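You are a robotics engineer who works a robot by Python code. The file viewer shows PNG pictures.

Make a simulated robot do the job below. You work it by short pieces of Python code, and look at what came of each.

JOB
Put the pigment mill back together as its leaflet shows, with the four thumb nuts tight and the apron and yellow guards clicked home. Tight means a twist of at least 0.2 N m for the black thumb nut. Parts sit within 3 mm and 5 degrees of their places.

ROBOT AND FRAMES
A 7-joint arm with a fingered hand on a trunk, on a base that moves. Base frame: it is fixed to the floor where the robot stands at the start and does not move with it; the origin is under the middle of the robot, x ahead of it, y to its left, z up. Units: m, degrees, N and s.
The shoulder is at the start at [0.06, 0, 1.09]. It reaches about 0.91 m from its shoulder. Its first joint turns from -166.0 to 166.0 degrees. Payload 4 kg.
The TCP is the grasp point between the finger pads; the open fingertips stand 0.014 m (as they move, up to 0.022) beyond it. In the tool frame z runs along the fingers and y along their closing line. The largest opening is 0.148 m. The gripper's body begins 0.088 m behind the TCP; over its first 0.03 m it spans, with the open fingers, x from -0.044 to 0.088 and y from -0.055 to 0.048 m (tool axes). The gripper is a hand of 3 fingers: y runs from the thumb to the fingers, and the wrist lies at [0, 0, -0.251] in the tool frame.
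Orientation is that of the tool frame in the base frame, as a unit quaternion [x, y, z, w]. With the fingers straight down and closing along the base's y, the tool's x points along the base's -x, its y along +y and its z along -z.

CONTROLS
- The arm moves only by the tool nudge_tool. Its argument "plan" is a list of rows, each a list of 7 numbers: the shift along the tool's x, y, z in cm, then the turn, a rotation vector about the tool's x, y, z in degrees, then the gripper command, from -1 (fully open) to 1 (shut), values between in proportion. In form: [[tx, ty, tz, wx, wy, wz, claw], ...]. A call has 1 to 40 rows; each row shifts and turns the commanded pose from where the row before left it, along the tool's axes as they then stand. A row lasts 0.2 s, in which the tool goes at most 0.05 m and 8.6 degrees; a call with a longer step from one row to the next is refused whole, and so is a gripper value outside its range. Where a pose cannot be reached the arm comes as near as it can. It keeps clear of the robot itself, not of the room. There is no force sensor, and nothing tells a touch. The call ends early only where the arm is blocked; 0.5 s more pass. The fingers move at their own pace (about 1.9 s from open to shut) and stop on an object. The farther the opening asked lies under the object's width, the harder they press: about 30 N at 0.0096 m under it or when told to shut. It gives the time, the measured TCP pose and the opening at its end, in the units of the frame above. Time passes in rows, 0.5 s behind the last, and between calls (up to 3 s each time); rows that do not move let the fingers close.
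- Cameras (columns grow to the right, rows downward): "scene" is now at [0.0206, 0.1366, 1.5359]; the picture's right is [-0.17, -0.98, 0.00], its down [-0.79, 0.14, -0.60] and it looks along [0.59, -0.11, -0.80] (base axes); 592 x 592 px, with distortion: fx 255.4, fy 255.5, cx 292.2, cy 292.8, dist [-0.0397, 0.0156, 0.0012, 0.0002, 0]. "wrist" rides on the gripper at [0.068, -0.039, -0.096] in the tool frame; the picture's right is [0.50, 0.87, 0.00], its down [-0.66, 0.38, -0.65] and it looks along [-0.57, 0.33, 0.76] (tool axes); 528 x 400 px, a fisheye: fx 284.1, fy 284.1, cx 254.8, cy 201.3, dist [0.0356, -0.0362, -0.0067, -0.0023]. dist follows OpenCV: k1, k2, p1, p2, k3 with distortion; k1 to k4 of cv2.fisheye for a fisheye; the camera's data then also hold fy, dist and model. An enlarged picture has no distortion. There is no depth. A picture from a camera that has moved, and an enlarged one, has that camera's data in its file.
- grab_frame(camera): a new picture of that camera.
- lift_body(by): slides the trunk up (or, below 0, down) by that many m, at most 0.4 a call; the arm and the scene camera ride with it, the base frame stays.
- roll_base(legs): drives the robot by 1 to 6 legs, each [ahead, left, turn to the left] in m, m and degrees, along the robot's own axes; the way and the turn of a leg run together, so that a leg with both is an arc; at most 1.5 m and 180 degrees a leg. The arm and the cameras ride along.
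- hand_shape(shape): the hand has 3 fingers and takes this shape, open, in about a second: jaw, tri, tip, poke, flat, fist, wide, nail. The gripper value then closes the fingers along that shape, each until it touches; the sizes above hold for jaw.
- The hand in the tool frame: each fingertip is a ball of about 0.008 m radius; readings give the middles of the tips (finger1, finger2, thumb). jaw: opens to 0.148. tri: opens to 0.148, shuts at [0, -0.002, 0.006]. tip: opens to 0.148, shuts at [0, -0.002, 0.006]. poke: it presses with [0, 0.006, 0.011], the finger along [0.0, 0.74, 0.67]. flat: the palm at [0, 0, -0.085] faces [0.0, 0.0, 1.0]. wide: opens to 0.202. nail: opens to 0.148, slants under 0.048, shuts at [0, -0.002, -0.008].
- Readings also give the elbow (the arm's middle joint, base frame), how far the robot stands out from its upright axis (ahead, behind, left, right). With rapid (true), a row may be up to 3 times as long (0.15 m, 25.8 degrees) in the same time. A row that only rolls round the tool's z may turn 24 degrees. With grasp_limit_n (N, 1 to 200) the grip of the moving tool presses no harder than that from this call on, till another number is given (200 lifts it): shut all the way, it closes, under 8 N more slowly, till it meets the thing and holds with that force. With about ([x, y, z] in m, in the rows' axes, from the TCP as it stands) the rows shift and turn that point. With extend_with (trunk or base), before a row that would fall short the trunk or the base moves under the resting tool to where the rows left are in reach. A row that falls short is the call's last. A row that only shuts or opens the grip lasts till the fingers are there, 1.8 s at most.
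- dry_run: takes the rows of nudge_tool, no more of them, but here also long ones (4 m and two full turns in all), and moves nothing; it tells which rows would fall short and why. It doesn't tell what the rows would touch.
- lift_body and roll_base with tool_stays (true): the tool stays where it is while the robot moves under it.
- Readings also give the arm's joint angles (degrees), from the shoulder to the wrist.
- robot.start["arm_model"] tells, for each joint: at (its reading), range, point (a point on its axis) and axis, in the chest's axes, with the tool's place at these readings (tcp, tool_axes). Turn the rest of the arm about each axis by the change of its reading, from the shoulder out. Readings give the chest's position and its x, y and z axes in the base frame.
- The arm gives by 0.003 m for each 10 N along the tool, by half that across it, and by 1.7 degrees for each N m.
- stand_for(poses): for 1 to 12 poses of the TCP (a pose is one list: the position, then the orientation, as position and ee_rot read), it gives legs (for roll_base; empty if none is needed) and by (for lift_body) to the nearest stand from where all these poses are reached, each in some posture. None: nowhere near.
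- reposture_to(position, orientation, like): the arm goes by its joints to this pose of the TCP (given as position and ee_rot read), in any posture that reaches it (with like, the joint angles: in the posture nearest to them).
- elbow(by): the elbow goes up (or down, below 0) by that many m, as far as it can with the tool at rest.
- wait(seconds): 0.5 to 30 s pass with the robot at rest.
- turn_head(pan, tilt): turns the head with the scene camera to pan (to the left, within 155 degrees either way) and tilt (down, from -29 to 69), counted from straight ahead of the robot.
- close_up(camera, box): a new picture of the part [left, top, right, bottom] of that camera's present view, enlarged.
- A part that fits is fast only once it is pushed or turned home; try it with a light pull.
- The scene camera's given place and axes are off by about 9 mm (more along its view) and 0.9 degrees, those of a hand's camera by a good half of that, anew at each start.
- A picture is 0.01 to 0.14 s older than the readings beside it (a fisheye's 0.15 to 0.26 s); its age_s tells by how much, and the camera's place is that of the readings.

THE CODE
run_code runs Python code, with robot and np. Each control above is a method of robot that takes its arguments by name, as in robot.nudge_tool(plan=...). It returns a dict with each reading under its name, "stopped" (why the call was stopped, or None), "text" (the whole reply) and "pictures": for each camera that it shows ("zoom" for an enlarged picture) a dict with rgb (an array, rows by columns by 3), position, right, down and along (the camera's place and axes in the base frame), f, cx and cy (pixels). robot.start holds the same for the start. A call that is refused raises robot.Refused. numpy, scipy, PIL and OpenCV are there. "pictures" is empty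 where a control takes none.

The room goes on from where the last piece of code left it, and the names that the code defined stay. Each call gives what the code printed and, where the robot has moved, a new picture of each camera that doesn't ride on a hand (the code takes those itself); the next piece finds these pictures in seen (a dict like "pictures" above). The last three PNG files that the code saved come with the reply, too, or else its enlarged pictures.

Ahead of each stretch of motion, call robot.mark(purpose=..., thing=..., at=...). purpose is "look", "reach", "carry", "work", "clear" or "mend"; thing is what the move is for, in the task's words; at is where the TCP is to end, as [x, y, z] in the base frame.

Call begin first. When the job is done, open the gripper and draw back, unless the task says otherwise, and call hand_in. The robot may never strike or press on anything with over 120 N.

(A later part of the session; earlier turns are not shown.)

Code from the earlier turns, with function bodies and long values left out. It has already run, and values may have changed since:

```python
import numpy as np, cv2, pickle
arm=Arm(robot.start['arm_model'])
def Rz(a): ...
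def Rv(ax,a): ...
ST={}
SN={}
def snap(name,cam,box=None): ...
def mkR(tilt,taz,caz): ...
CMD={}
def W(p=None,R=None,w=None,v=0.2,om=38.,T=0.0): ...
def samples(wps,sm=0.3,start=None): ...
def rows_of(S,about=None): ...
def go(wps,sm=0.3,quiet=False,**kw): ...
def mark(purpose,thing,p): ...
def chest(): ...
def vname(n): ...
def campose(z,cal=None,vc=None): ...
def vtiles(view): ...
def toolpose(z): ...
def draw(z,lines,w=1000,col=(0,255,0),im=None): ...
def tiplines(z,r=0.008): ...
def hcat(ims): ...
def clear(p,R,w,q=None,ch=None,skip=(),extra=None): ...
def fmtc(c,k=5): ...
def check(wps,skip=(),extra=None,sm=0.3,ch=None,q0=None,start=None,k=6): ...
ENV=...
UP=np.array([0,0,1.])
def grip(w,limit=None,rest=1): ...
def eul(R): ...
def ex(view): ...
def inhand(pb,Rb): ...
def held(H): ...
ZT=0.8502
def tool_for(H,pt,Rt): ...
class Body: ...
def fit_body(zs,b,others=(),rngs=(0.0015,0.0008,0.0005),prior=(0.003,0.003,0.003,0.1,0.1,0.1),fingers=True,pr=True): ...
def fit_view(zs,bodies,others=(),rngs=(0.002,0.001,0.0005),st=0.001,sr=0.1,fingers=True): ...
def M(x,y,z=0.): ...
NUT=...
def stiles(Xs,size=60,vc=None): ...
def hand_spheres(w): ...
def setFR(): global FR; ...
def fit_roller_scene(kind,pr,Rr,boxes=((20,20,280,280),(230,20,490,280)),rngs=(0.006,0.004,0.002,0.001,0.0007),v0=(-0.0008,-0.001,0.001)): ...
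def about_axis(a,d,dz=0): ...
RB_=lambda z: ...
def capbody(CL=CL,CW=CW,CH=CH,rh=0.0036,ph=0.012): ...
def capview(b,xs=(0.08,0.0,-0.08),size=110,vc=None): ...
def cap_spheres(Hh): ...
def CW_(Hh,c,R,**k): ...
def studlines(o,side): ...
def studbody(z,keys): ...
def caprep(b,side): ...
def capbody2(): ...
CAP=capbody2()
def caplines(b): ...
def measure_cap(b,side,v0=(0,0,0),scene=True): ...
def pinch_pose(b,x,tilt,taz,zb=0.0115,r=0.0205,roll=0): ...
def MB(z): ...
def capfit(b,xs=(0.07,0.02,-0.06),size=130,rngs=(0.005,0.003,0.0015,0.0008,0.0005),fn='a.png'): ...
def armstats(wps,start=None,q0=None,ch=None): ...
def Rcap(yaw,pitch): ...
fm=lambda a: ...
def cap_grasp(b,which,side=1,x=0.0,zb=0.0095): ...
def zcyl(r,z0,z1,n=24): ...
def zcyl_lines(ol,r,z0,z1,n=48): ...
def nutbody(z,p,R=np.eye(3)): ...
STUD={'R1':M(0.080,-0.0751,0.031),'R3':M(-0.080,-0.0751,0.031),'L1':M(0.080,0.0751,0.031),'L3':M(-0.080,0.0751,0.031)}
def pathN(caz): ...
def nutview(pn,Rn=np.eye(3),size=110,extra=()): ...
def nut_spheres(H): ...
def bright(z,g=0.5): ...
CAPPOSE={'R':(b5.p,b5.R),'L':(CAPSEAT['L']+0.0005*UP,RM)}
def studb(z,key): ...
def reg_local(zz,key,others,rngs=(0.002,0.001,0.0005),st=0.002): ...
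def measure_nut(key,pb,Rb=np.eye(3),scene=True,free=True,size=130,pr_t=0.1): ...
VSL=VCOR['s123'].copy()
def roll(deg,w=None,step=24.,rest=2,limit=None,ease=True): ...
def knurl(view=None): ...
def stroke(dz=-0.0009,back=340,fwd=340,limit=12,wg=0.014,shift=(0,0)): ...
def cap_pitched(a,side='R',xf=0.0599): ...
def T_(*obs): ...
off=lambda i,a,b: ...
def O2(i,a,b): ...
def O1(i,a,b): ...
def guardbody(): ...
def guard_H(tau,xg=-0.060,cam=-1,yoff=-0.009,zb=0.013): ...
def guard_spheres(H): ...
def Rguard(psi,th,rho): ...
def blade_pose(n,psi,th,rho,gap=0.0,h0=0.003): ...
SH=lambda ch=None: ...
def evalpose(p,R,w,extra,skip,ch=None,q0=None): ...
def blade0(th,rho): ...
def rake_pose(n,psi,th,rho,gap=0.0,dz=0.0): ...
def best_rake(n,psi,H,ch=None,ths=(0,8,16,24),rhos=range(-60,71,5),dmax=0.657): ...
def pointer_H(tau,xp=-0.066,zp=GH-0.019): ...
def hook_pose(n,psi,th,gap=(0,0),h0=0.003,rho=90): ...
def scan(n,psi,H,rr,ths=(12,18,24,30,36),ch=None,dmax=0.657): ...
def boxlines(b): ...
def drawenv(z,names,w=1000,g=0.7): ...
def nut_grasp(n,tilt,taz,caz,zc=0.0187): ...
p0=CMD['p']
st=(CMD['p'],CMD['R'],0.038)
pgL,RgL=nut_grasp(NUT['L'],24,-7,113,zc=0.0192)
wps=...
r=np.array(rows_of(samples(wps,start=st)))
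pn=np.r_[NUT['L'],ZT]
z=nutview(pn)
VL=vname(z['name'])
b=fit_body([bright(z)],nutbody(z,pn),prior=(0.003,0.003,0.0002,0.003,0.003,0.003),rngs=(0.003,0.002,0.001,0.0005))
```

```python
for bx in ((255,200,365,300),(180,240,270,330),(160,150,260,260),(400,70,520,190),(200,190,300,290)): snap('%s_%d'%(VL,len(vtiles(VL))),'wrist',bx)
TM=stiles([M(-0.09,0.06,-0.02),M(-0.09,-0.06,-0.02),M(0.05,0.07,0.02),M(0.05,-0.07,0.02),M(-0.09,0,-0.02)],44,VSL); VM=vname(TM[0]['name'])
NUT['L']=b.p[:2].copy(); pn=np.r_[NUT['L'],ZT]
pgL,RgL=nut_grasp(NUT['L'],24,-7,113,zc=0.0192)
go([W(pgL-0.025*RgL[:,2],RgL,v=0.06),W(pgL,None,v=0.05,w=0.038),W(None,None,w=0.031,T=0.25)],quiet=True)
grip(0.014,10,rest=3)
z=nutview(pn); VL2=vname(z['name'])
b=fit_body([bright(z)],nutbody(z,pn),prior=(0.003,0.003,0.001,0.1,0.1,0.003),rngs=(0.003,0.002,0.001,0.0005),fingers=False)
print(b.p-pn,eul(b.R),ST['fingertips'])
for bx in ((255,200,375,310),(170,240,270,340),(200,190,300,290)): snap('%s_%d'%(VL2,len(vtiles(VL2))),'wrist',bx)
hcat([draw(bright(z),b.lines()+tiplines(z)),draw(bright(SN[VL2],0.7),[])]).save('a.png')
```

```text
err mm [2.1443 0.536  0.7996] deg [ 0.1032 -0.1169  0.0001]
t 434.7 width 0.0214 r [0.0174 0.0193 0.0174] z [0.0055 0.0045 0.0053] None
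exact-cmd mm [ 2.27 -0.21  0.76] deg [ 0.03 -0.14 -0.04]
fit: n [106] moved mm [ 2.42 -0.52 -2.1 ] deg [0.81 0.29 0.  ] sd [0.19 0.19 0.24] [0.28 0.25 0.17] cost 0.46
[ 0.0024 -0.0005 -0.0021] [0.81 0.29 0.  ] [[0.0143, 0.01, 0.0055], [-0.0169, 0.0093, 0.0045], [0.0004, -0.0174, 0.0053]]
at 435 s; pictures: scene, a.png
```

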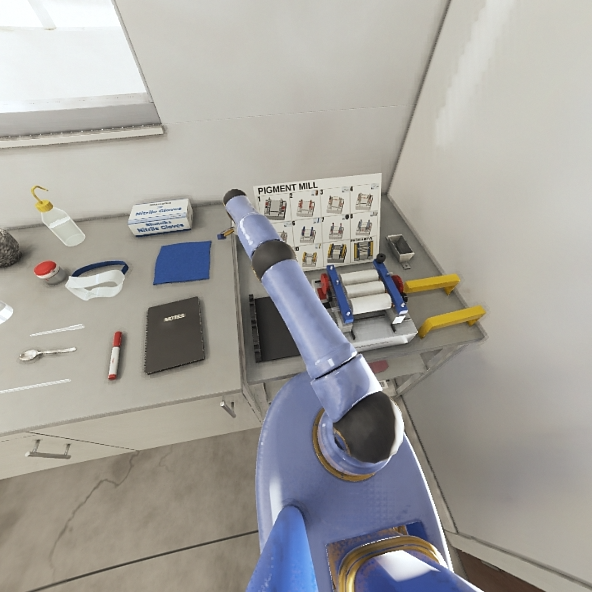

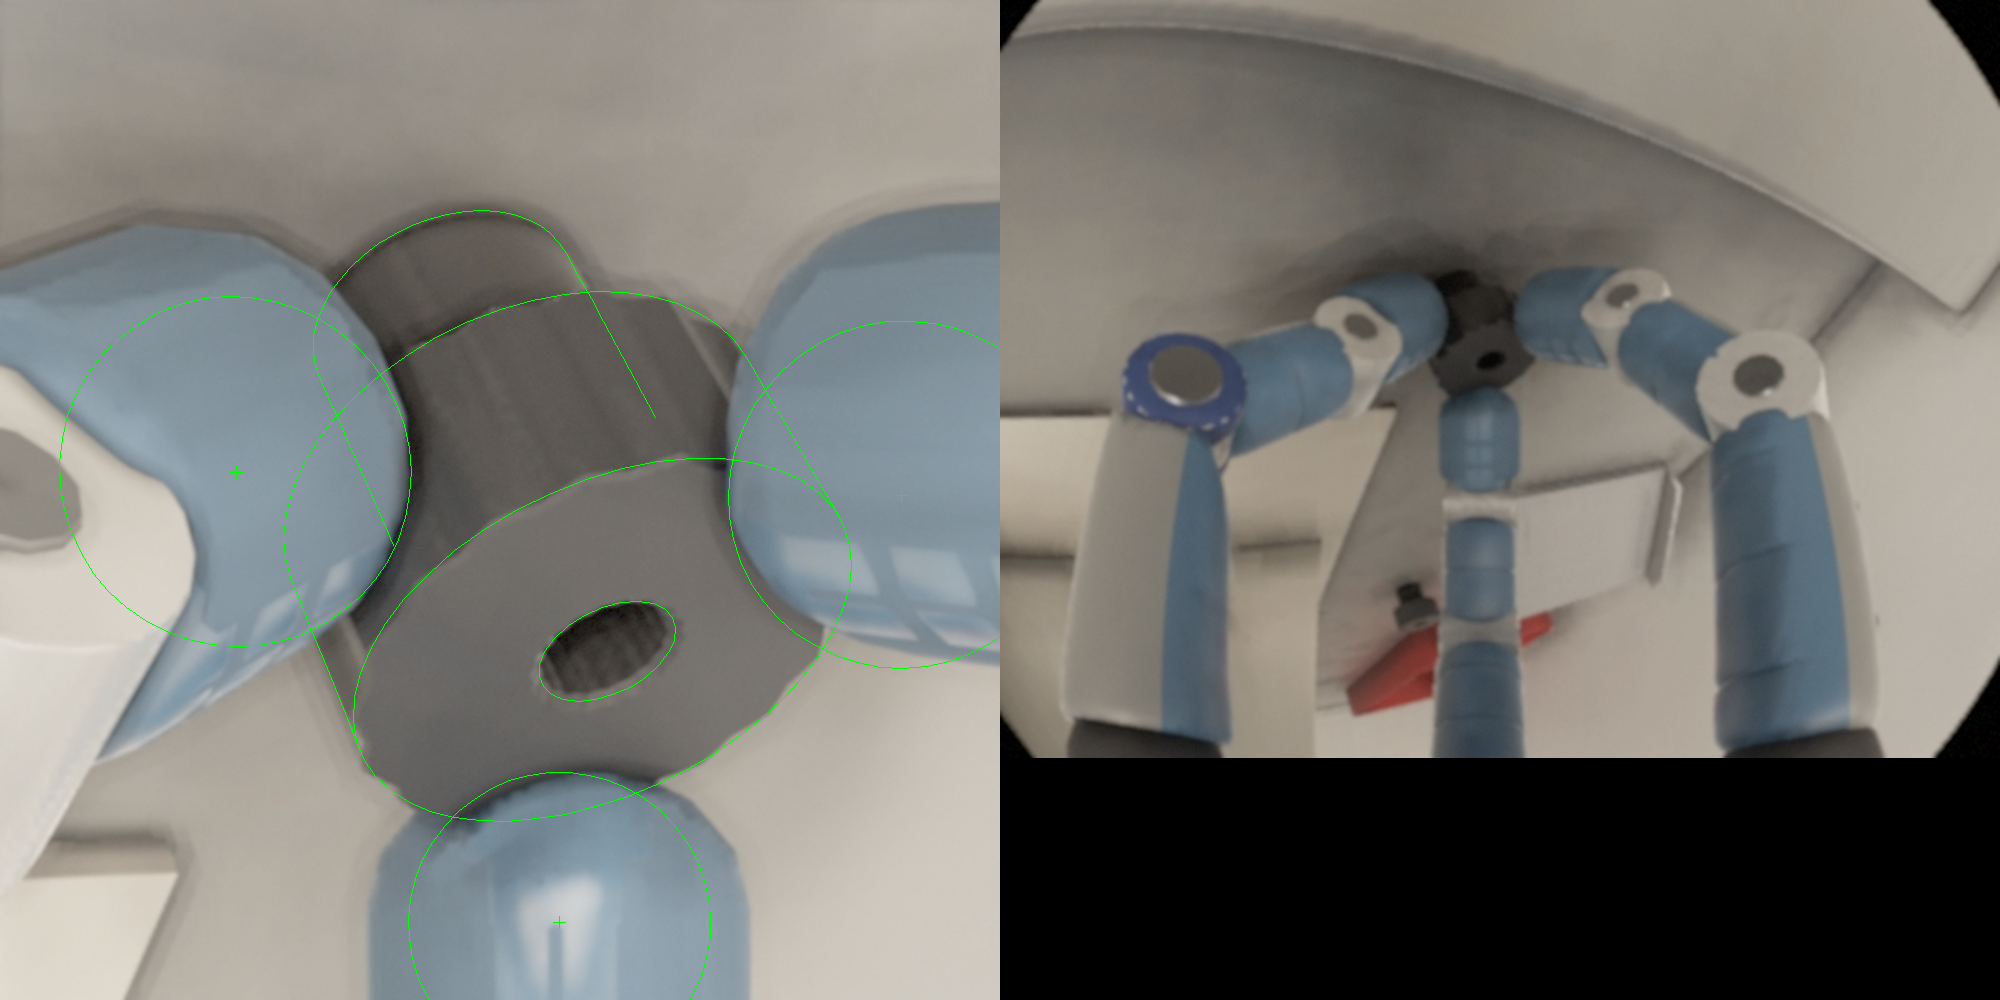

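```python
ENV.pop('nutL',None); setFR()
Hn=inhand(b.p,b.R)
mark('carry','black thumb nut',STUD['R3']+0.03*UP)
go([W(CMD['p']+0.012*UP,None,v=0.04),W(pgL-0.045*RgL[:,2],None,v=0.1),W(np.array([1.0,0.155,0.965]),None,v=0.15),W(T=0.5)],quiet=True)
pb,Rb=held(Hn)
z=nutview(pb,Rb); VL3=vname(z['name'])
b=fit_body([bright(z)],nutbody(z,pb,Rb),prior=(0.002,0.002,0.002,0.1,0.1,0.003),rngs=(0.003,0.002,0.001,0.0005),fingers=False)
print(b.p-pb,eul(b.R),ST['fingertips'])
for bx in ((255,190,365,300),(180,220,280,320)): snap('%s_%d'%(VL3,len(vtiles(VL3))),'wrist',bx)
hcat([draw(bright(z),b.lines()+tiplines(z)),draw(bright(SN[VL3],0.7),[])]).save('a.png')
```

```text
err mm [1.7156 1.0222 1.9   ] deg [ 0.1032 -0.1169  0.0001]
exact-cmd mm [ 1.54 -0.16  0.85] deg [ 0.09 -0.11 -0.01]
fit: n [97] moved mm [ 0.79 -0.78 -1.43] deg [0.52 0.32 0.  ] sd [0.23 0.21 0.25] [0.28 0.3  0.17] cost 0.51
[ 0.0008 -0.0008 -0.0014] [1.33 0.61 0.01] [[0.016, 0.009, 0.0055], [-0.0169, 0.0093, 0.0045], [0.0004, -0.0174, 0.0053]]
at 437 s; pictures: scene, a.png
```

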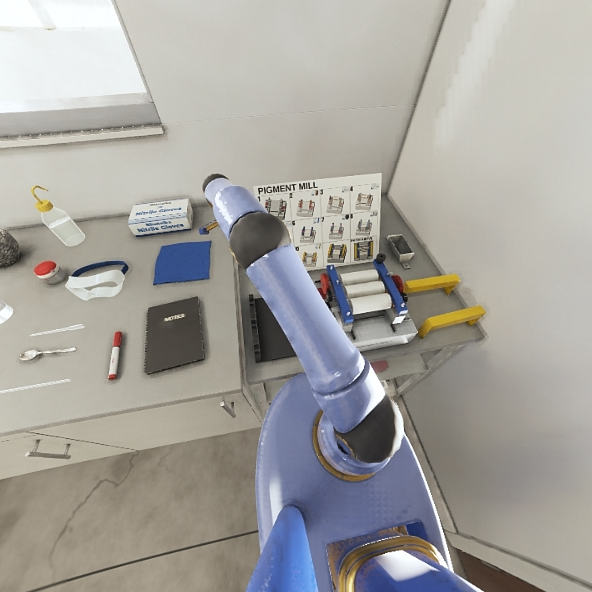

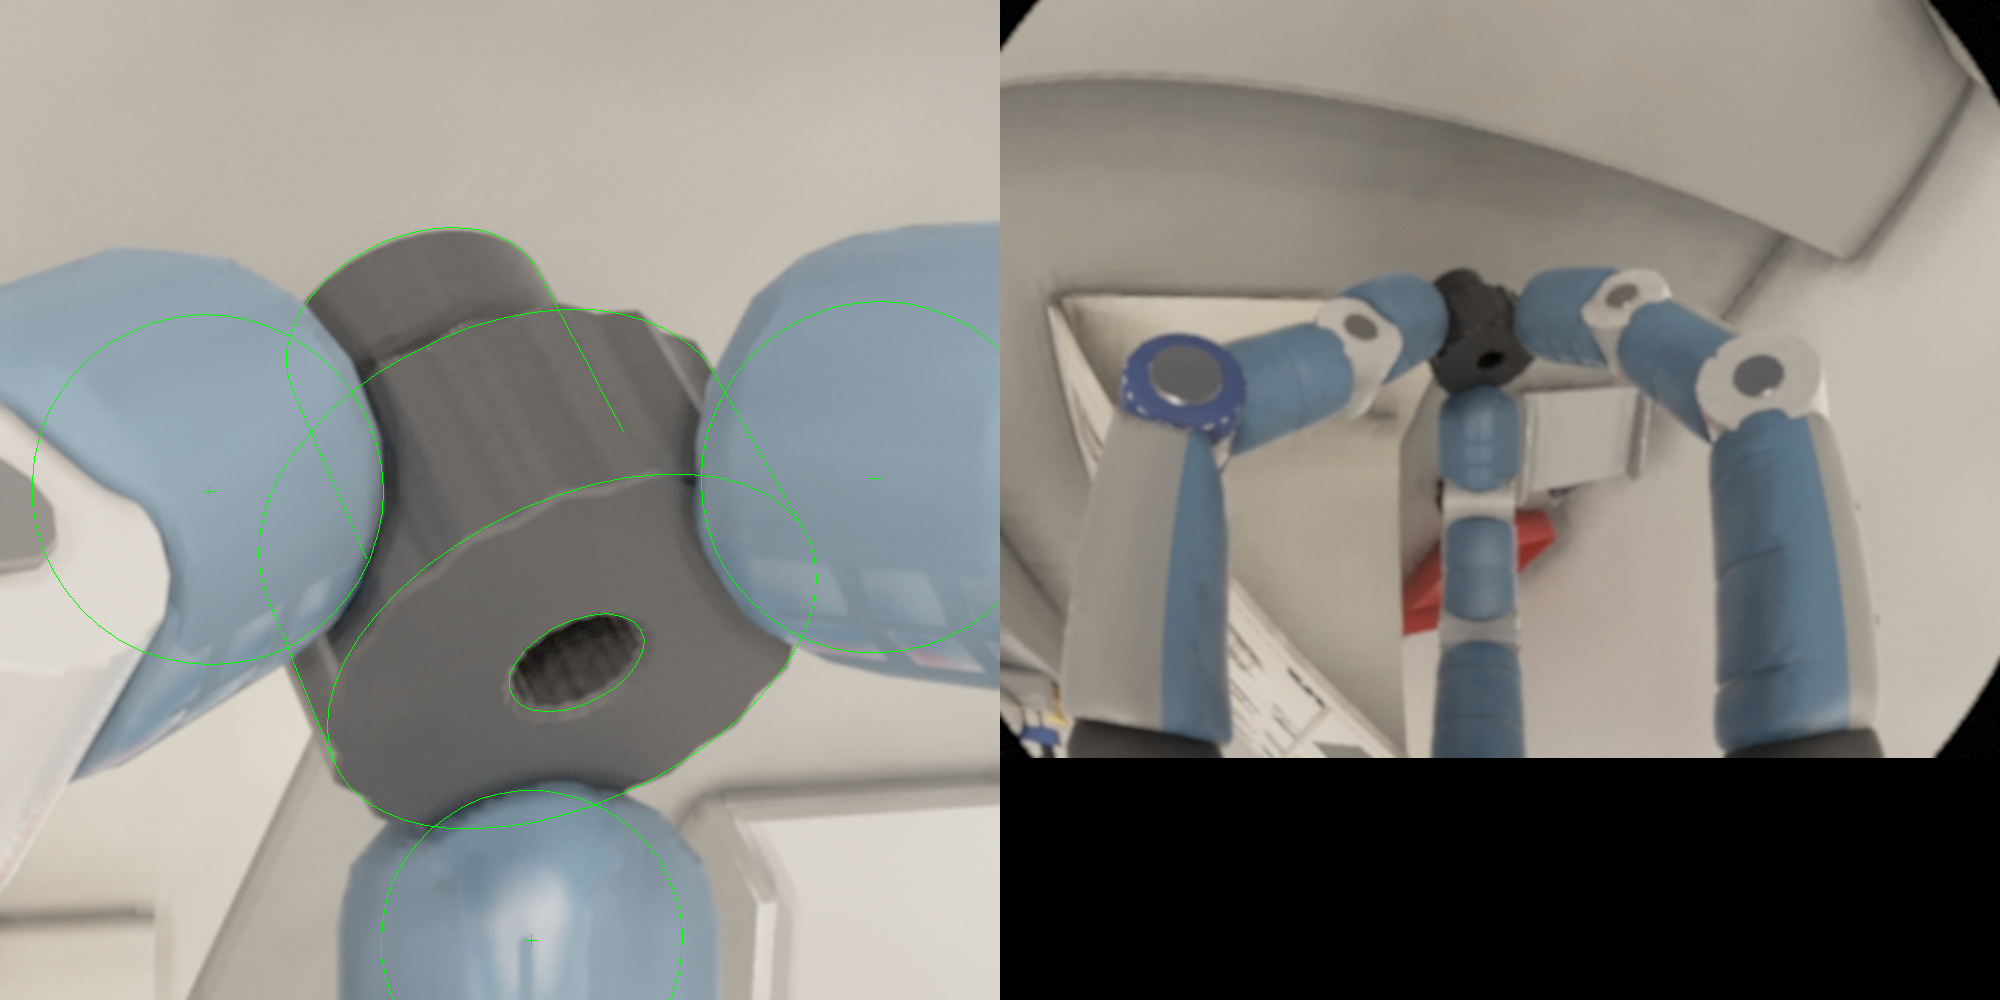

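```python
Hn=inhand(b.p,b.R)
def sight(p,R,w,q,X,o=None):
    o=campose(TM[0])[0] if o is None else o
    S,N=hand_spheres(w); P=p+S[:,:3]@R.T; r=S[:,3]; m=S[:,2]<-0.02; P=P[m]; r=r[m]
    cp,cR=chest(); _,_,pts,ax=arm.fk(q,True); pts=cp+pts@cR.T; ax=ax@cR.T; e1=pts[1]+ax[2]*0.33; e2=pts[5]-ax[4]*0.30
    P=np.vstack([P,np.linspace(pts[1],e1,12),pts[3][None],np.linspace(e2,pts[5],12)]); r=np.r_[r,[0.046]*12,0.052,np.linspace(0.044,0.036,12)]
    d=(X-o)/np.linalg.norm(X-o); e=P-o; return (np.linalg.norm(e-np.outer(e@d,d),axis=1)-r).min()
pnt=STUD['R3']+0.020*UP
for yaw in (30,10,-10,-30,-60,-90,-120):
    Rn=Rz(yaw); 
    wps=[CW_(Hn,np.array([0.87,0.14,1.02]),Rz(yaw*0.15),v=0.2),CW_(Hn,np.array([0.74,-0.04,1.06]),Rz(yaw*0.55),v=0.22),CW_(Hn,pnt+np.array([0.01,0.015,0.025]),Rz(yaw*0.97),v=0.2),CW_(Hn,pnt,Rn,v=0.06),W(T=0.5)]
    print('yaw',yaw); q=check(wps,extra=nut_spheres(Hn),k=3); a=armstats(wps); p,R=tool_for(Hn,pnt,Rn)
    print('   sight',round(1000*sight(p,R,0,q,pnt+0.01*UP)),fm(a),'|',fmtc(clear(p-0.016*UP,R,0.038,skip=('stud',)),2))
```

```text
yaw 30
22 rows; ik err 0.0 mm q end [-35. -30. -76. 130. -10.  46. -59.] | studR3 8(held@20), capR 19(held@20), leaflet 23(f2@1)
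   sight 5 {'n': 22.0, 'err': 0.0, 'elv': -0.17, 'elz': 1.275, 'q2': -29.689, 'q4': 132.327, 'rate': 9.44, 'travel': 378.398, 'qend': array([-35., -30., -76., 130., -10.,  46., -59.]), 'el': array([ 0.23, -0.17,  1.39])} | capR 13(th), rol_front2 36(f2)
yaw 10
22 rows; ik err 0.0 mm q end [-31. -35. -66. 136. -27.  41. -22.] | studR3 8(held@20), capR 19(held@20), leaflet 23(f2@1)
   sight 10 {'n': 22.0, 'err': 0.0, 'elv': -0.173, 'elz': 1.275, 'q2': -35.226, 'q4': 135.729, 'rate': 9.206, 'travel': 346.997, 'qend': array([-31., -35., -66., 136., -27.,  41., -22.]), 'el': array([ 0.2 , -0.17,  1.37])} | capR 14(th), rol_front0 32(f1)
yaw -10
22 rows; ik err 0.0 mm q end [-29. -34. -58. 140. -40.  40.  13.] | studR3 8(held@20), capR 19(held@20), leaflet 23(f2@1)
   sight -6 {'n': 22.0, 'err': 0.0, 'elv': -0.163, 'elz': 1.275, 'q2': -34.78, 'q4': 139.752, 'rate': 8.986, 'travel': 331.807, 'qend': array([-29., -34., -58., 140., -40.,  40.,  13.]), 'el': array([ 0.21, -0.16,  1.38])} | capR 13(th), rol_front0 29(f1)
yaw -30
22 rows; ik err 0.0 mm q end [-30. -30. -53. 141. -48.  43.  45.] | studR3 8(held@20), capR 19(held@20), leaflet 23(f2@1)
   sight -3 {'n': 22.0, 'err': 0.0, 'elv': -0.154, 'elz': 1.275, 'q2': -31.401, 'q4': 141.057, 'rate': 8.708, 'travel': 342.759, 'qend': array([-30., -30., -53., 141., -48.,  43.,  45.]), 'el': array([ 0.23, -0.15,  1.39])} | capR 12(th), rol_front0 28(f1)
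yaw -60
22 rows; ik err 0.0 mm q end [-38. -21. -54. 137. -50.  51.  82.] | studR3 8(held@20), capR 19(held@20), leaflet 23(f2@1)
   sight 5 {'n': 22.0, 'err': 0.0, 'elv': -0.14, 'elz': 1.275, 'q2': -22.508, 'q4': 137.467, 'rate': 8.345, 'travel': 361.052, 'qend': array([-38., -21., -54., 137., -50.,  51.,  82.]), 'el': array([ 0.28, -0.13,  1.41])} | capR 15(th), rol_front0 29(th)
yaw -90
22 rows; ik err 0.0 mm q end [-46.  -5. -63. 129. -36.  56. 101.] | studR3 8(held@20), capR 19(held@20), leaflet 23(f2@1)
   sight 17 {'n': 22.0, 'err': 0.0, 'elv': -0.098, 'elz': 1.275, 'q2': -9.448, 'q4': 128.868, 'rate': 7.997, 'travel': 366.765, 'qend': array([-46.,  -5., -63., 129., -36.,  56., 101.]), 'el': array([ 0.36, -0.08,  1.43])} | capR 16(th), rol_front0 19(th)
yaw -120
24 rows; ik err 0.0 mm q end [-38.  15. -67. 118. -12.  61. 105.] | studR3 8(held@22), capR 19(held@22), leaflet 23(f2@1)
   sight -19 {'n': 24.0, 'err': 0.0, 'elv': -0.027, 'elz': 1.275, 'q2': 5.924, 'q4': 118.214, 'rate': 7.54, 'travel': 361.298, 'qend': array([-38.,  15., -67., 118., -12.,  61., 105.]), 'el': array([ 0.44, -0.02,  1.41])} | capR 12(th), rol_front0 13(th)
at 437 s; pictures: none, as the robot has not moved
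```

```python
for yaw in (50,70,90,110):
    Rn=Rz(yaw); 
    wps=[CW_(Hn,np.array([0.87,0.14,1.02]),Rz(yaw*0.15),v=0.2),CW_(Hn,np.array([0.74,-0.04,1.06]),Rz(yaw*0.55),v=0.22),CW_(Hn,pnt+np.array([0.01,0.015,0.025]),Rz(yaw*0.97),v=0.2),CW_(Hn,pnt,Rn,v=0.06),W(T=0.5)]
    print('yaw',yaw); q=check(wps,extra=nut_spheres(Hn),k=3); a=armstats(wps); p,R=tool_for(Hn,pnt,Rn)
    print('   sight',round(1000*sight(p,R,0,q,pnt+0.01*UP)),fm(a),'|',fmtc(clear(p-0.016*UP,R,0.038,skip=('stud',)),2))
    w2=wps+[W(STUD['R3']+0.027*UP,mkR(0,0,113+yaw+10))]; print('   ',fm(armstats(w2)))
```

```text
yaw 50
22 rows; ik err 0.0 mm q end [ -50.  -12. -102.  123.   16.   57. -104.] | studR3 8(held@20), capR 19(held@20), leaflet 23(f2@1)
   sight -6 {'n': 22.0, 'err': 0.0, 'elv': -0.132, 'elz': 1.275, 'q2': -14.95, 'q4': 128.858, 'rate': 17.931, 'travel': 520.729, 'qend': array([ -50.,  -12., -102.,  123.,   16.,   57., -104.]), 'el': array([ 0.32, -0.13,  1.42])} | capR 12(th), rol_front2 36(f2)
    {'n': 26.0, 'err': 0.0, 'elv': -0.128, 'elz': 1.275, 'q2': -14.865, 'q4': 128.94, 'rate': 16.928, 'travel': 613.268, 'qend': array([ -76.,   -9., -110.,  122.,  -11.,   55.,  -81.]), 'el': array([ 0.36, -0.12,  1.42])}
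yaw 70
22 rows; ik err 0.0 mm q end [   7.   14.  -56.  116.   34.   74. -141.] | studR3 8(held@20), capR 19(held@20), leaflet 23(f2@1)
   sight -37 {'n': 22.0, 'err': 0.0, 'elv': -0.092, 'elz': 1.275, 'q2': -8.6, 'q4': 125.225, 'rate': 15.267, 'travel': 517.065, 'qend': array([   7.,   14.,  -56.,  116.,   34.,   74., -141.]), 'el': array([ 0.44, -0.09,  1.41])} | capR 14(th), rol_front0 35(f2)
    {'n': 26.0, 'err': 0.0, 'elv': -0.092, 'elz': 1.275, 'q2': -8.679, 'q4': 125.258, 'rate': 15.087, 'travel': 624.108, 'qend': array([ -14.,    6.,  -57.,  122.,    6.,   55., -118.]), 'el': array([ 0.41, -0.07,  1.42])}
yaw 90
22 rows; ik err 0.0 mm q end [  18.   17.  -41.  109.   27.   80. -153.] | studR3 8(held@20), capR 19(held@20), leaflet 23(f2@1)
   sight -29 {'n': 22.0, 'err': 0.0, 'elv': -0.112, 'elz': 1.275, 'q2': -4.52, 'q4': 121.511, 'rate': 18.22, 'travel': 520.684, 'qend': array([  18.,   17.,  -41.,  109.,   27.,   80., -153.]), 'el': array([ 0.46, -0.11,  1.4 ])} | capR 16(th), rol_front0 31(f2)
    {'n': 26.0, 'err': 0.0, 'elv': -0.112, 'elz': 1.275, 'q2': -4.636, 'q4': 122.048, 'rate': 17.893, 'travel': 631.723, 'qend': array([   1.,    5.,  -40.,  122.,    4.,   54., -136.]), 'el': array([ 0.4 , -0.07,  1.42])}
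yaw 110
23 rows; ik err 0.0 mm q end [  25.   19.  -29.  104.   20.   83. -164.] | studR3 8(held@21), capR 19(held@21), leaflet 23(f2@1)
   sight -27 {'n': 23.0, 'err': 0.0, 'elv': -0.126, 'elz': 1.275, 'q2': -1.24, 'q4': 117.902, 'rate': 18.152, 'travel': 534.974, 'qend': array([  25.,   19.,  -29.,  104.,   20.,   83., -164.]), 'el': array([ 0.47, -0.13,  1.4 ])} | capR 16(th), rol_front2 25(th)
    {'n': 27.0, 'err': 0.0, 'elv': -0.126, 'elz': 1.275, 'q2': -1.261, 'q4': 122.049, 'rate': 17.913, 'travel': 639.684, 'qend': array([  12.,    4.,  -28.,  122.,    2.,   54., -154.]), 'el': array([ 0.39, -0.08,  1.42])}
at 437 s; pictures: none, as the robot has not moved
```

```python
NR=0.0128
z=SN[VL3+'_1']; pb,Rb=held(Hn)
b=fit_body([bright(z)],nutbody(z,pb,Rb),prior=(0.003,0.003,0.003,0.1,0.1,0.003),rngs=(0.001,0.0005),fingers=False)
print(eul(b.R)); Hn=inhand(b.p,Rv(np.cross(UP,b.R[:,2]),np.degrees(np.arccos(b.R[2,2]))))
yaw=100; Rn=Rz(yaw)
wps=[CW_(Hn,np.array([0.87,0.14,1.02]),Rz(yaw*0.15),v=0.2),CW_(Hn,np.array([0.74,-0.04,1.06]),Rz(yaw*0.55),v=0.2),CW_(Hn,pnt+np.array([0.01,0.015,0.025]),Rz(yaw*0.97),v=0.2),CW_(Hn,pnt,Rn,v=0.06),W(T=0.5)]
check(wps,extra=nut_spheres(Hn),k=3)
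go(wps)
pb,Rb=held(Hn)
z=nutview(pb,Rb,size=130); VN=vname(z['name'])
zs=[snap('%s_%d'%(VN,len(vtiles(VN))),'wrist',bx) for bx in ((130,0,400,200),(20,60,220,260),(300,180,520,400))]
hcat([draw(bright(z),nutbody(z,pb,Rb).lines()+studb(z,'R3').lines()+caplines(CAP.at(*CAPPOSE['R']))),draw(SN[VN],[])]).save('a.png')
```

```text
fit: n [98] moved mm [-0.19  0.26  0.41] deg [-0.32 -0.64 -0.  ] sd [0.24 0.22 0.27] [0.29 0.3  0.17] cost 0.55
[ 1.01 -0.03  0.  ]
23 rows; ik err 0.0 mm q end [  22.   18.  -34.  106.   23.   81. -158.] | studR3 8(held@21), capR 19(held@21), leaflet 23(f2@1)
err mm [-0.1854  0.469  -0.5008] deg [ 0.1071  0.1496 -0.1114]
t 441.9 stopped None p [ 0.6078 -0.2706  1.0368] z [-0.007   0.4103 -0.9119] y [-0.052   0.9106  0.41  ] w 0.0204 jaw
  q [20.0, 18.2, -36.7, 106.8, 23.6, 81.0, -158.5] elbow [ 0.4612 -0.1151  1.4015] tips [[0.0155, 0.0075, 0.0062], [-0.0169, 0.0093, 0.0045], [0.0001, -0.0174, 0.0057]]
exact-cmd mm [-0.29  0.03  0.99] deg [ 0.09  0.18 -0.16]
at 442 s; pictures: scene, a.png
```

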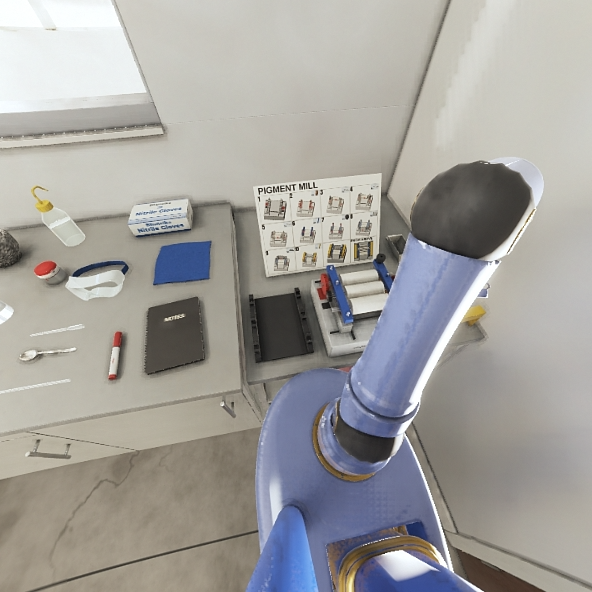

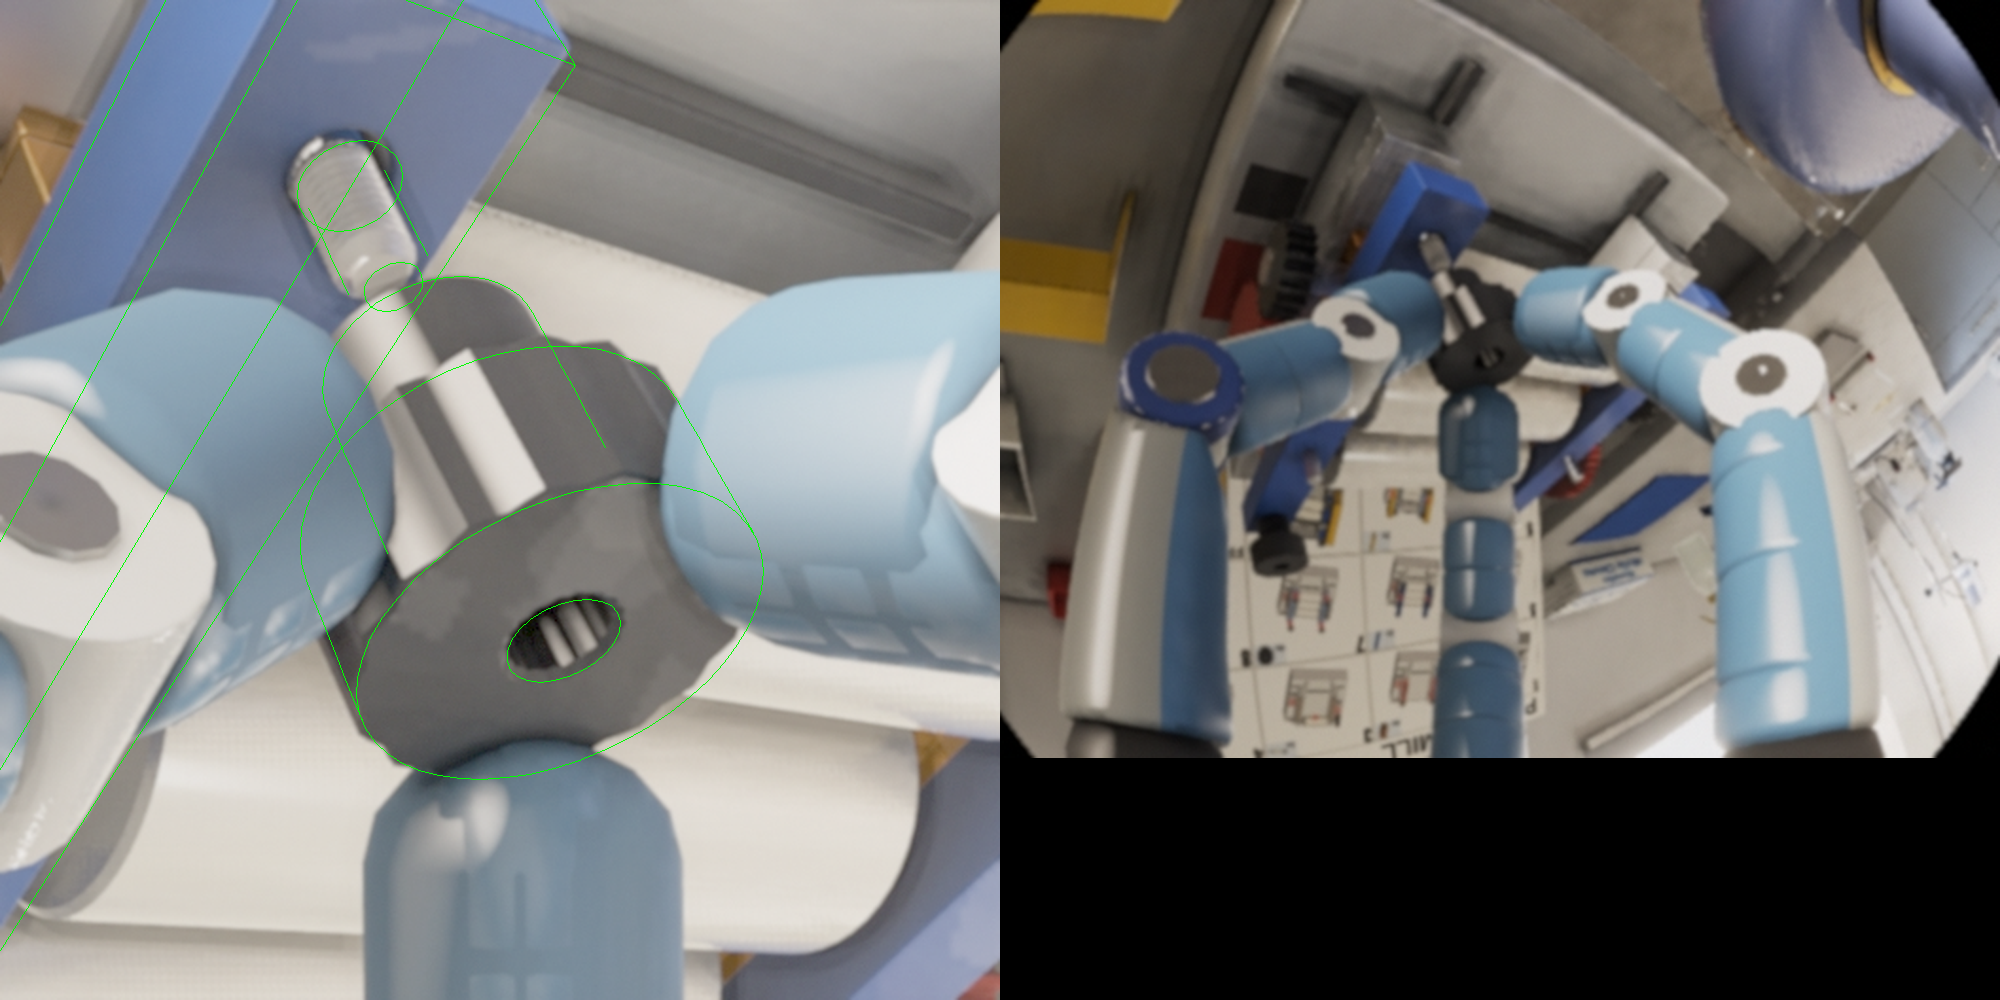

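```python
b0=nutbody(z,pb,Rb)
fit_view(zs+[z],MB(z),[b0],st=0.001,sr=0.05)
fit_view([z],[studb(z,'R3')],[b0],rngs=(0.001,0.0005),st=0.0007,sr=0.02)
tp,tR=toolpose(z); print('tool-cmd',1000*(tp-CMD['p']))
b=fit_body([bright(z)],nutbody(z,pb+tp-CMD['p'],Rb),prior=(0.0015,0.0015,0.0015,0.1,0.1,0.003),rngs=(0.002,0.001,0.0005),fingers=False)
print('nut-stud',1000*(b.p-STUD['R3']),eul(b.R),b.R[:,2], 'view dir',(b.p-campose(z)[0])/np.linalg.norm(b.p-campose(z)[0]))
draw(bright(z),b.lines()+studb(z,'R3').lines()+caplines(CAP.at(*CAPPOSE['R']))+[np.array([b.p-0.02*b.R[:,2],b.p+0.025*b.R[:,2]])]).save('a.png')
```

```text
view w153 n 935 shift mm [ 0.18  1.23 -0.48] deg [ 0.07 -0.08  0.04] cost 0.44
view w153 n 67 shift mm [0.28 0.14 0.21] deg [ 0. -0. -0.] cost 0.07
tool-cmd [ 0.4624  1.3732 -0.2761]
fit: n [102] moved mm [ 0.15 -0.58 -0.18] deg [-0.94 -1.02  0.  ] sd [0.18 0.25 0.24] [0.28 0.31 0.17] cost 0.62
nut-stud [ 0.6165  0.7922 19.5459] [-0.84  1.1  99.99] [-0.0178  0.0164  0.9997] view dir [ 0.4567  0.5582 -0.6927]
at 442 s; pictures: a.png
```

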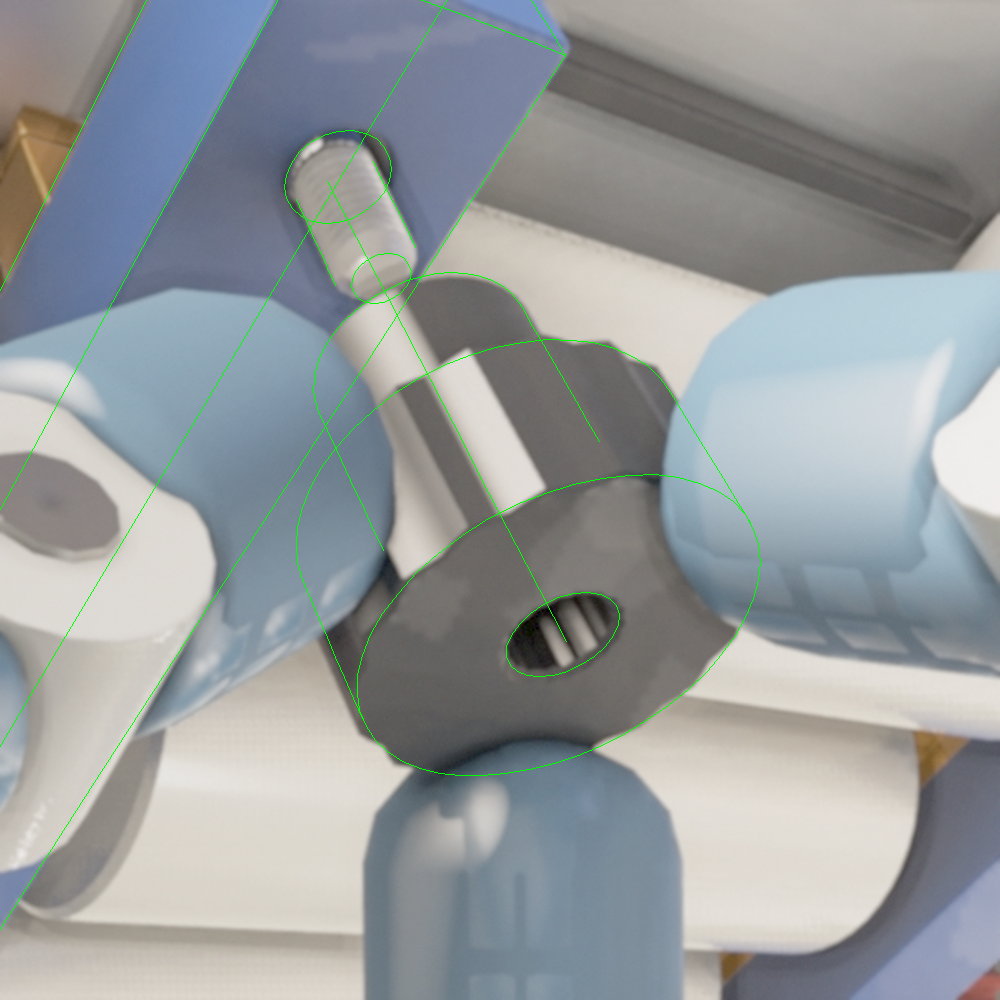

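```python
def upr(R): return Rv(np.cross(UP,R[:,2])+1e-12,np.degrees(np.arccos(min(1,R[2,2]))))
Hn=inhand(b.p,upr(b.R))
ka=knurl()
go([CW_(Hn,STUD['R3']+0.0145*UP,np.eye(3),v=0.03),CW_(Hn,STUD['R3']+0.0088*UP,np.eye(3),v=0.012),W(T=0.5)],quiet=True)
kb=knurl(); ex(vname(kb['name']))
hcat([draw(bright(k),[],800) for k in (ka,kb)]).save('b.png')
```

```text
err mm [1.1099 0.6874 0.7298] deg [ 0.0463 -0.3017 -0.3143]
exact-cmd mm [ 1.56  1.47 -0.16] deg [ 0.04 -0.3  -0.2 ]
at 444 s; pictures: scene, b.png
```

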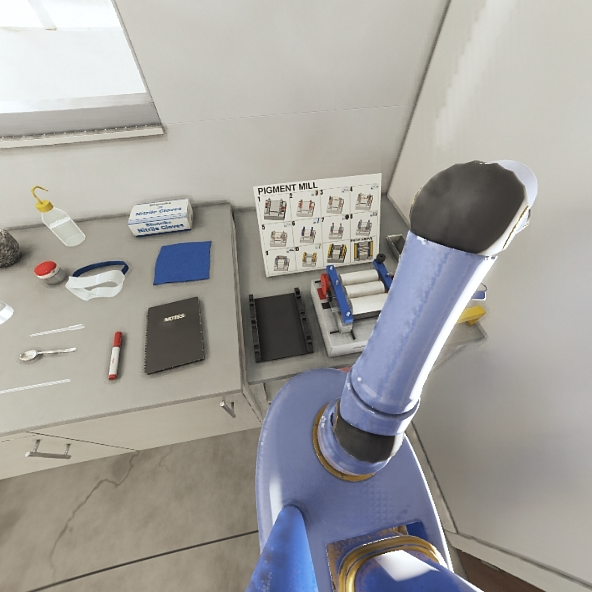

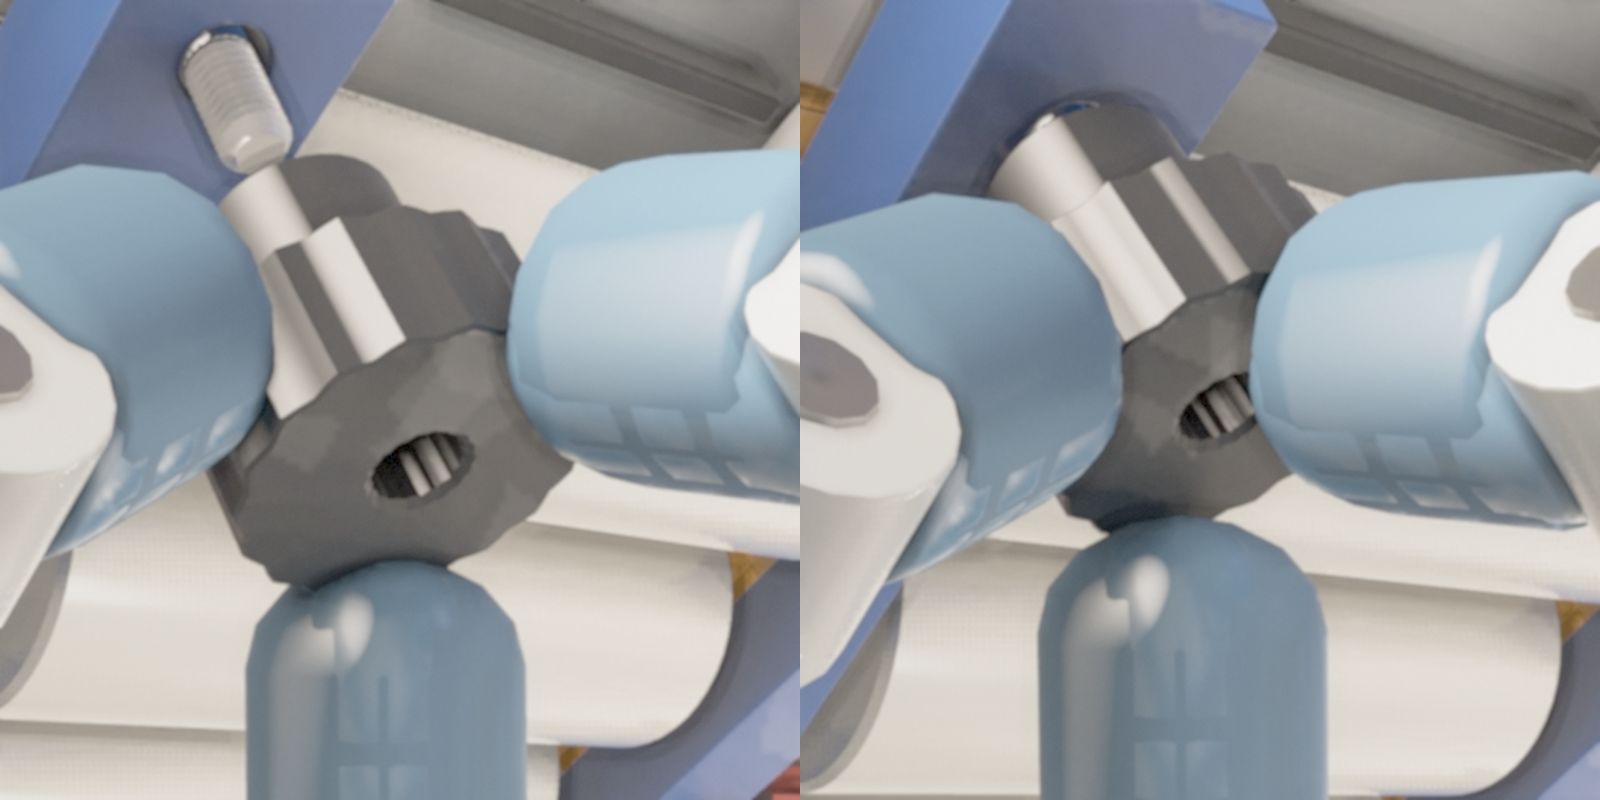

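```python
z=nutview(STUD['R3']+0.004*UP,size=130); VN=vname(z['name'])
zs=[snap('%s_%d'%(VN,len(vtiles(VN))),'wrist',bx) for bx in ((130,0,400,200),(20,60,220,260))]
b0=nutbody(z,STUD['R3']+0.004*UP)
fit_view(zs+[z],MB(z),[b0],st=0.001,sr=0.05)
b=fit_body([bright(z)],b0,prior=(0.001,0.001,0.002,0.1,0.1,0.003),rngs=(0.003,0.002,0.001,0.0005),fingers=True)
print('nut-stud',1000*(b.p-STUD['R3']),b.R[:,2],ST['fingertips'])
tp,tR=toolpose(z); print([(1000*(tp+tR@np.array(t)-STUD['R3'])).round(1) for t in ST['fingertips']])
draw(bright(z),b.lines()+studb(z,'R3').lines()+caplines(CAP.at(*CAPPOSE['R']))).save('a.png')
```

```text
exact-cmd mm [ 1.56  1.47 -0.16] deg [ 0.04 -0.3  -0.2 ]
view w156 n 696 shift mm [ 1.23  1.65 -0.14] deg [ 0.05 -0.01  0.04] cost 0.43
fit: n [51] moved mm [ 0.39  0.1  -0.08] deg [-5.52 -2.11  0.  ] sd [0.3  0.43 0.61] [0.47 0.42 0.17] cost 0.54
nut-stud [0.391  0.0991 3.9162] [-0.0367  0.0963  0.9947] [[0.0114, 0.0067, 0.005], [-0.0125, 0.0065, 0.0043], [0.0001, -0.0126, 0.0048]]
[array([-11.5,   2.5,  36.8]), array([12.4,  3.2, 37.5]), array([  0.7, -14.5,  28.8])]
at 444 s; pictures: a.png
```

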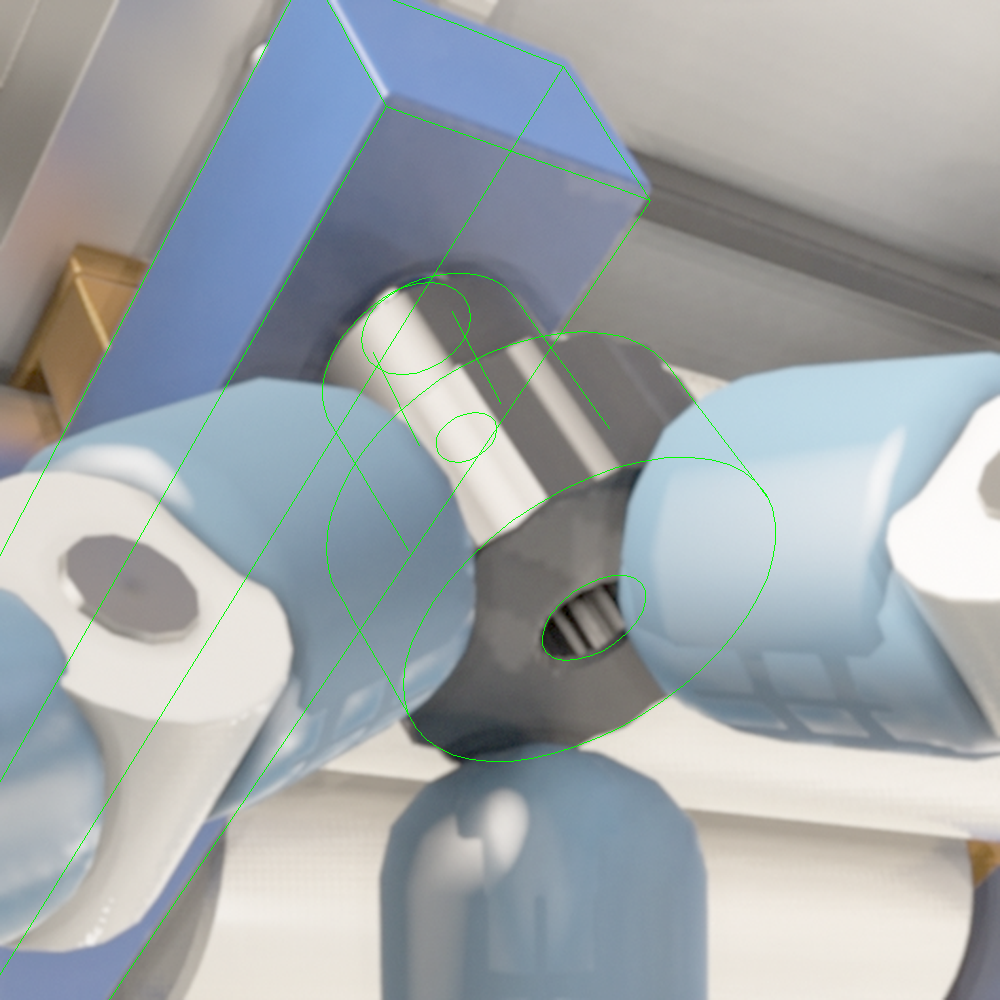

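```python
pS=STUD['R3']+np.array([-0.0006,-0.0012,0.026])
wps=[W(CMD['p']+0.002*UP,None,w=0.04,T=0.5),W(pS,mkR(0,0,228),v=0.05),W(T=0.5)]
check(wps,skip=('stud',)); a=armstats(wps); print(fm(a))
# how the arm would go through a full stroke
w2=wps+[W(None,mkR(0,0,228-110*i),om=100) for i in (1,2,3)]; print(fm(armstats(w2)))
w3=w2+[W(None,mkR(0,0,228-110*i),om=100) for i in (2,1,0)]; print(fm(armstats(w3)))
mark('reach','black thumb nut',pS)
go(wps)
p_,R_,Z=measure_nut('R3',STUD['R3']+0.004*UP,scene=False)
```

```text
11 rows; ik err 0.0 mm q end [   6.    4.  -35.  122.    3.   54. -150.] | capR 14(f2@9), rol_front0 15(f2@9), rol_front2 26(th@9), blkR3 30(f2@9), rol_front1 30(f2@9), railR 43(f2@9)
{'n': 11.0, 'err': 0.0, 'elv': -0.122, 'elz': 1.396, 'q2': 4.207, 'q4': 122.355, 'rate': 6.684, 'travel': 106.022, 'qend': array([   6.,    4.,  -35.,  122.,    3.,   54., -150.]), 'el': array([ 0.4 , -0.08,  1.42])}
{'n': 27.0, 'err': 0.0, 'elv': -0.122, 'elz': 1.396, 'q2': 4.207, 'q4': 122.359, 'rate': 19.72, 'travel': 509.638, 'qend': array([-26.,   9., -70., 122.,  11.,  55., 172.]), 'el': array([ 0.42, -0.05,  1.42])}
{'n': 44.0, 'err': 0.0, 'elv': -0.122, 'elz': 1.396, 'q2': 4.173, 'q4': 122.361, 'rate': 19.556, 'travel': 846.811, 'qend': array([   7.,    4.,  -34.,  122.,    3.,   54., -150.]), 'el': array([ 0.4 , -0.08,  1.42])}
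err mm [-0.1066  0.9963 -0.7066] deg [ 0.134  -0.3369 -0.1763]
t 446.6 stopped None p [ 0.6081 -0.2658  1.0131] z [ 0.0059  0.0023 -1.    ] y [-0.3061  0.952   0.0004] w 0.0398 jaw
  q [7.0, 4.2, -33.7, 122.3, 3.2, 54.1, -150.2] elbow [ 0.3981 -0.0776  1.4242] tips [[0.0239, 0.0137, 0.0058], [-0.0242, 0.014, 0.0072], [0.0001, -0.0278, 0.0061]]
exact-cmd mm [1.9  0.08 0.76] deg [ 0.17 -0.21 -0.07]
view w157 n 38 shift mm [1.59 0.6  1.6 ] deg [-0.  0.  0.] cost 0.22
fit: n [133] moved mm [ 0.03 -0.92  2.03] deg [ 0.19 -0.81  0.  ] sd [0.14 0.14 0.22] [0.27 0.29 0.17] cost 0.42
nut-stud [ 0.03 -0.92  6.03] [ 0.19 -0.81 -0.  ] tool-stud [ 0.99 -0.6  27.6 ] cmd-stud [-0.6 -1.2 26. ] tips [[0.0239, 0.0137, 0.0058], [-0.0242, 0.014, 0.0072], [0.0001, -0.0278, 0.0061]] j7 -150.2
at 447 s; pictures: scene, a.png
```

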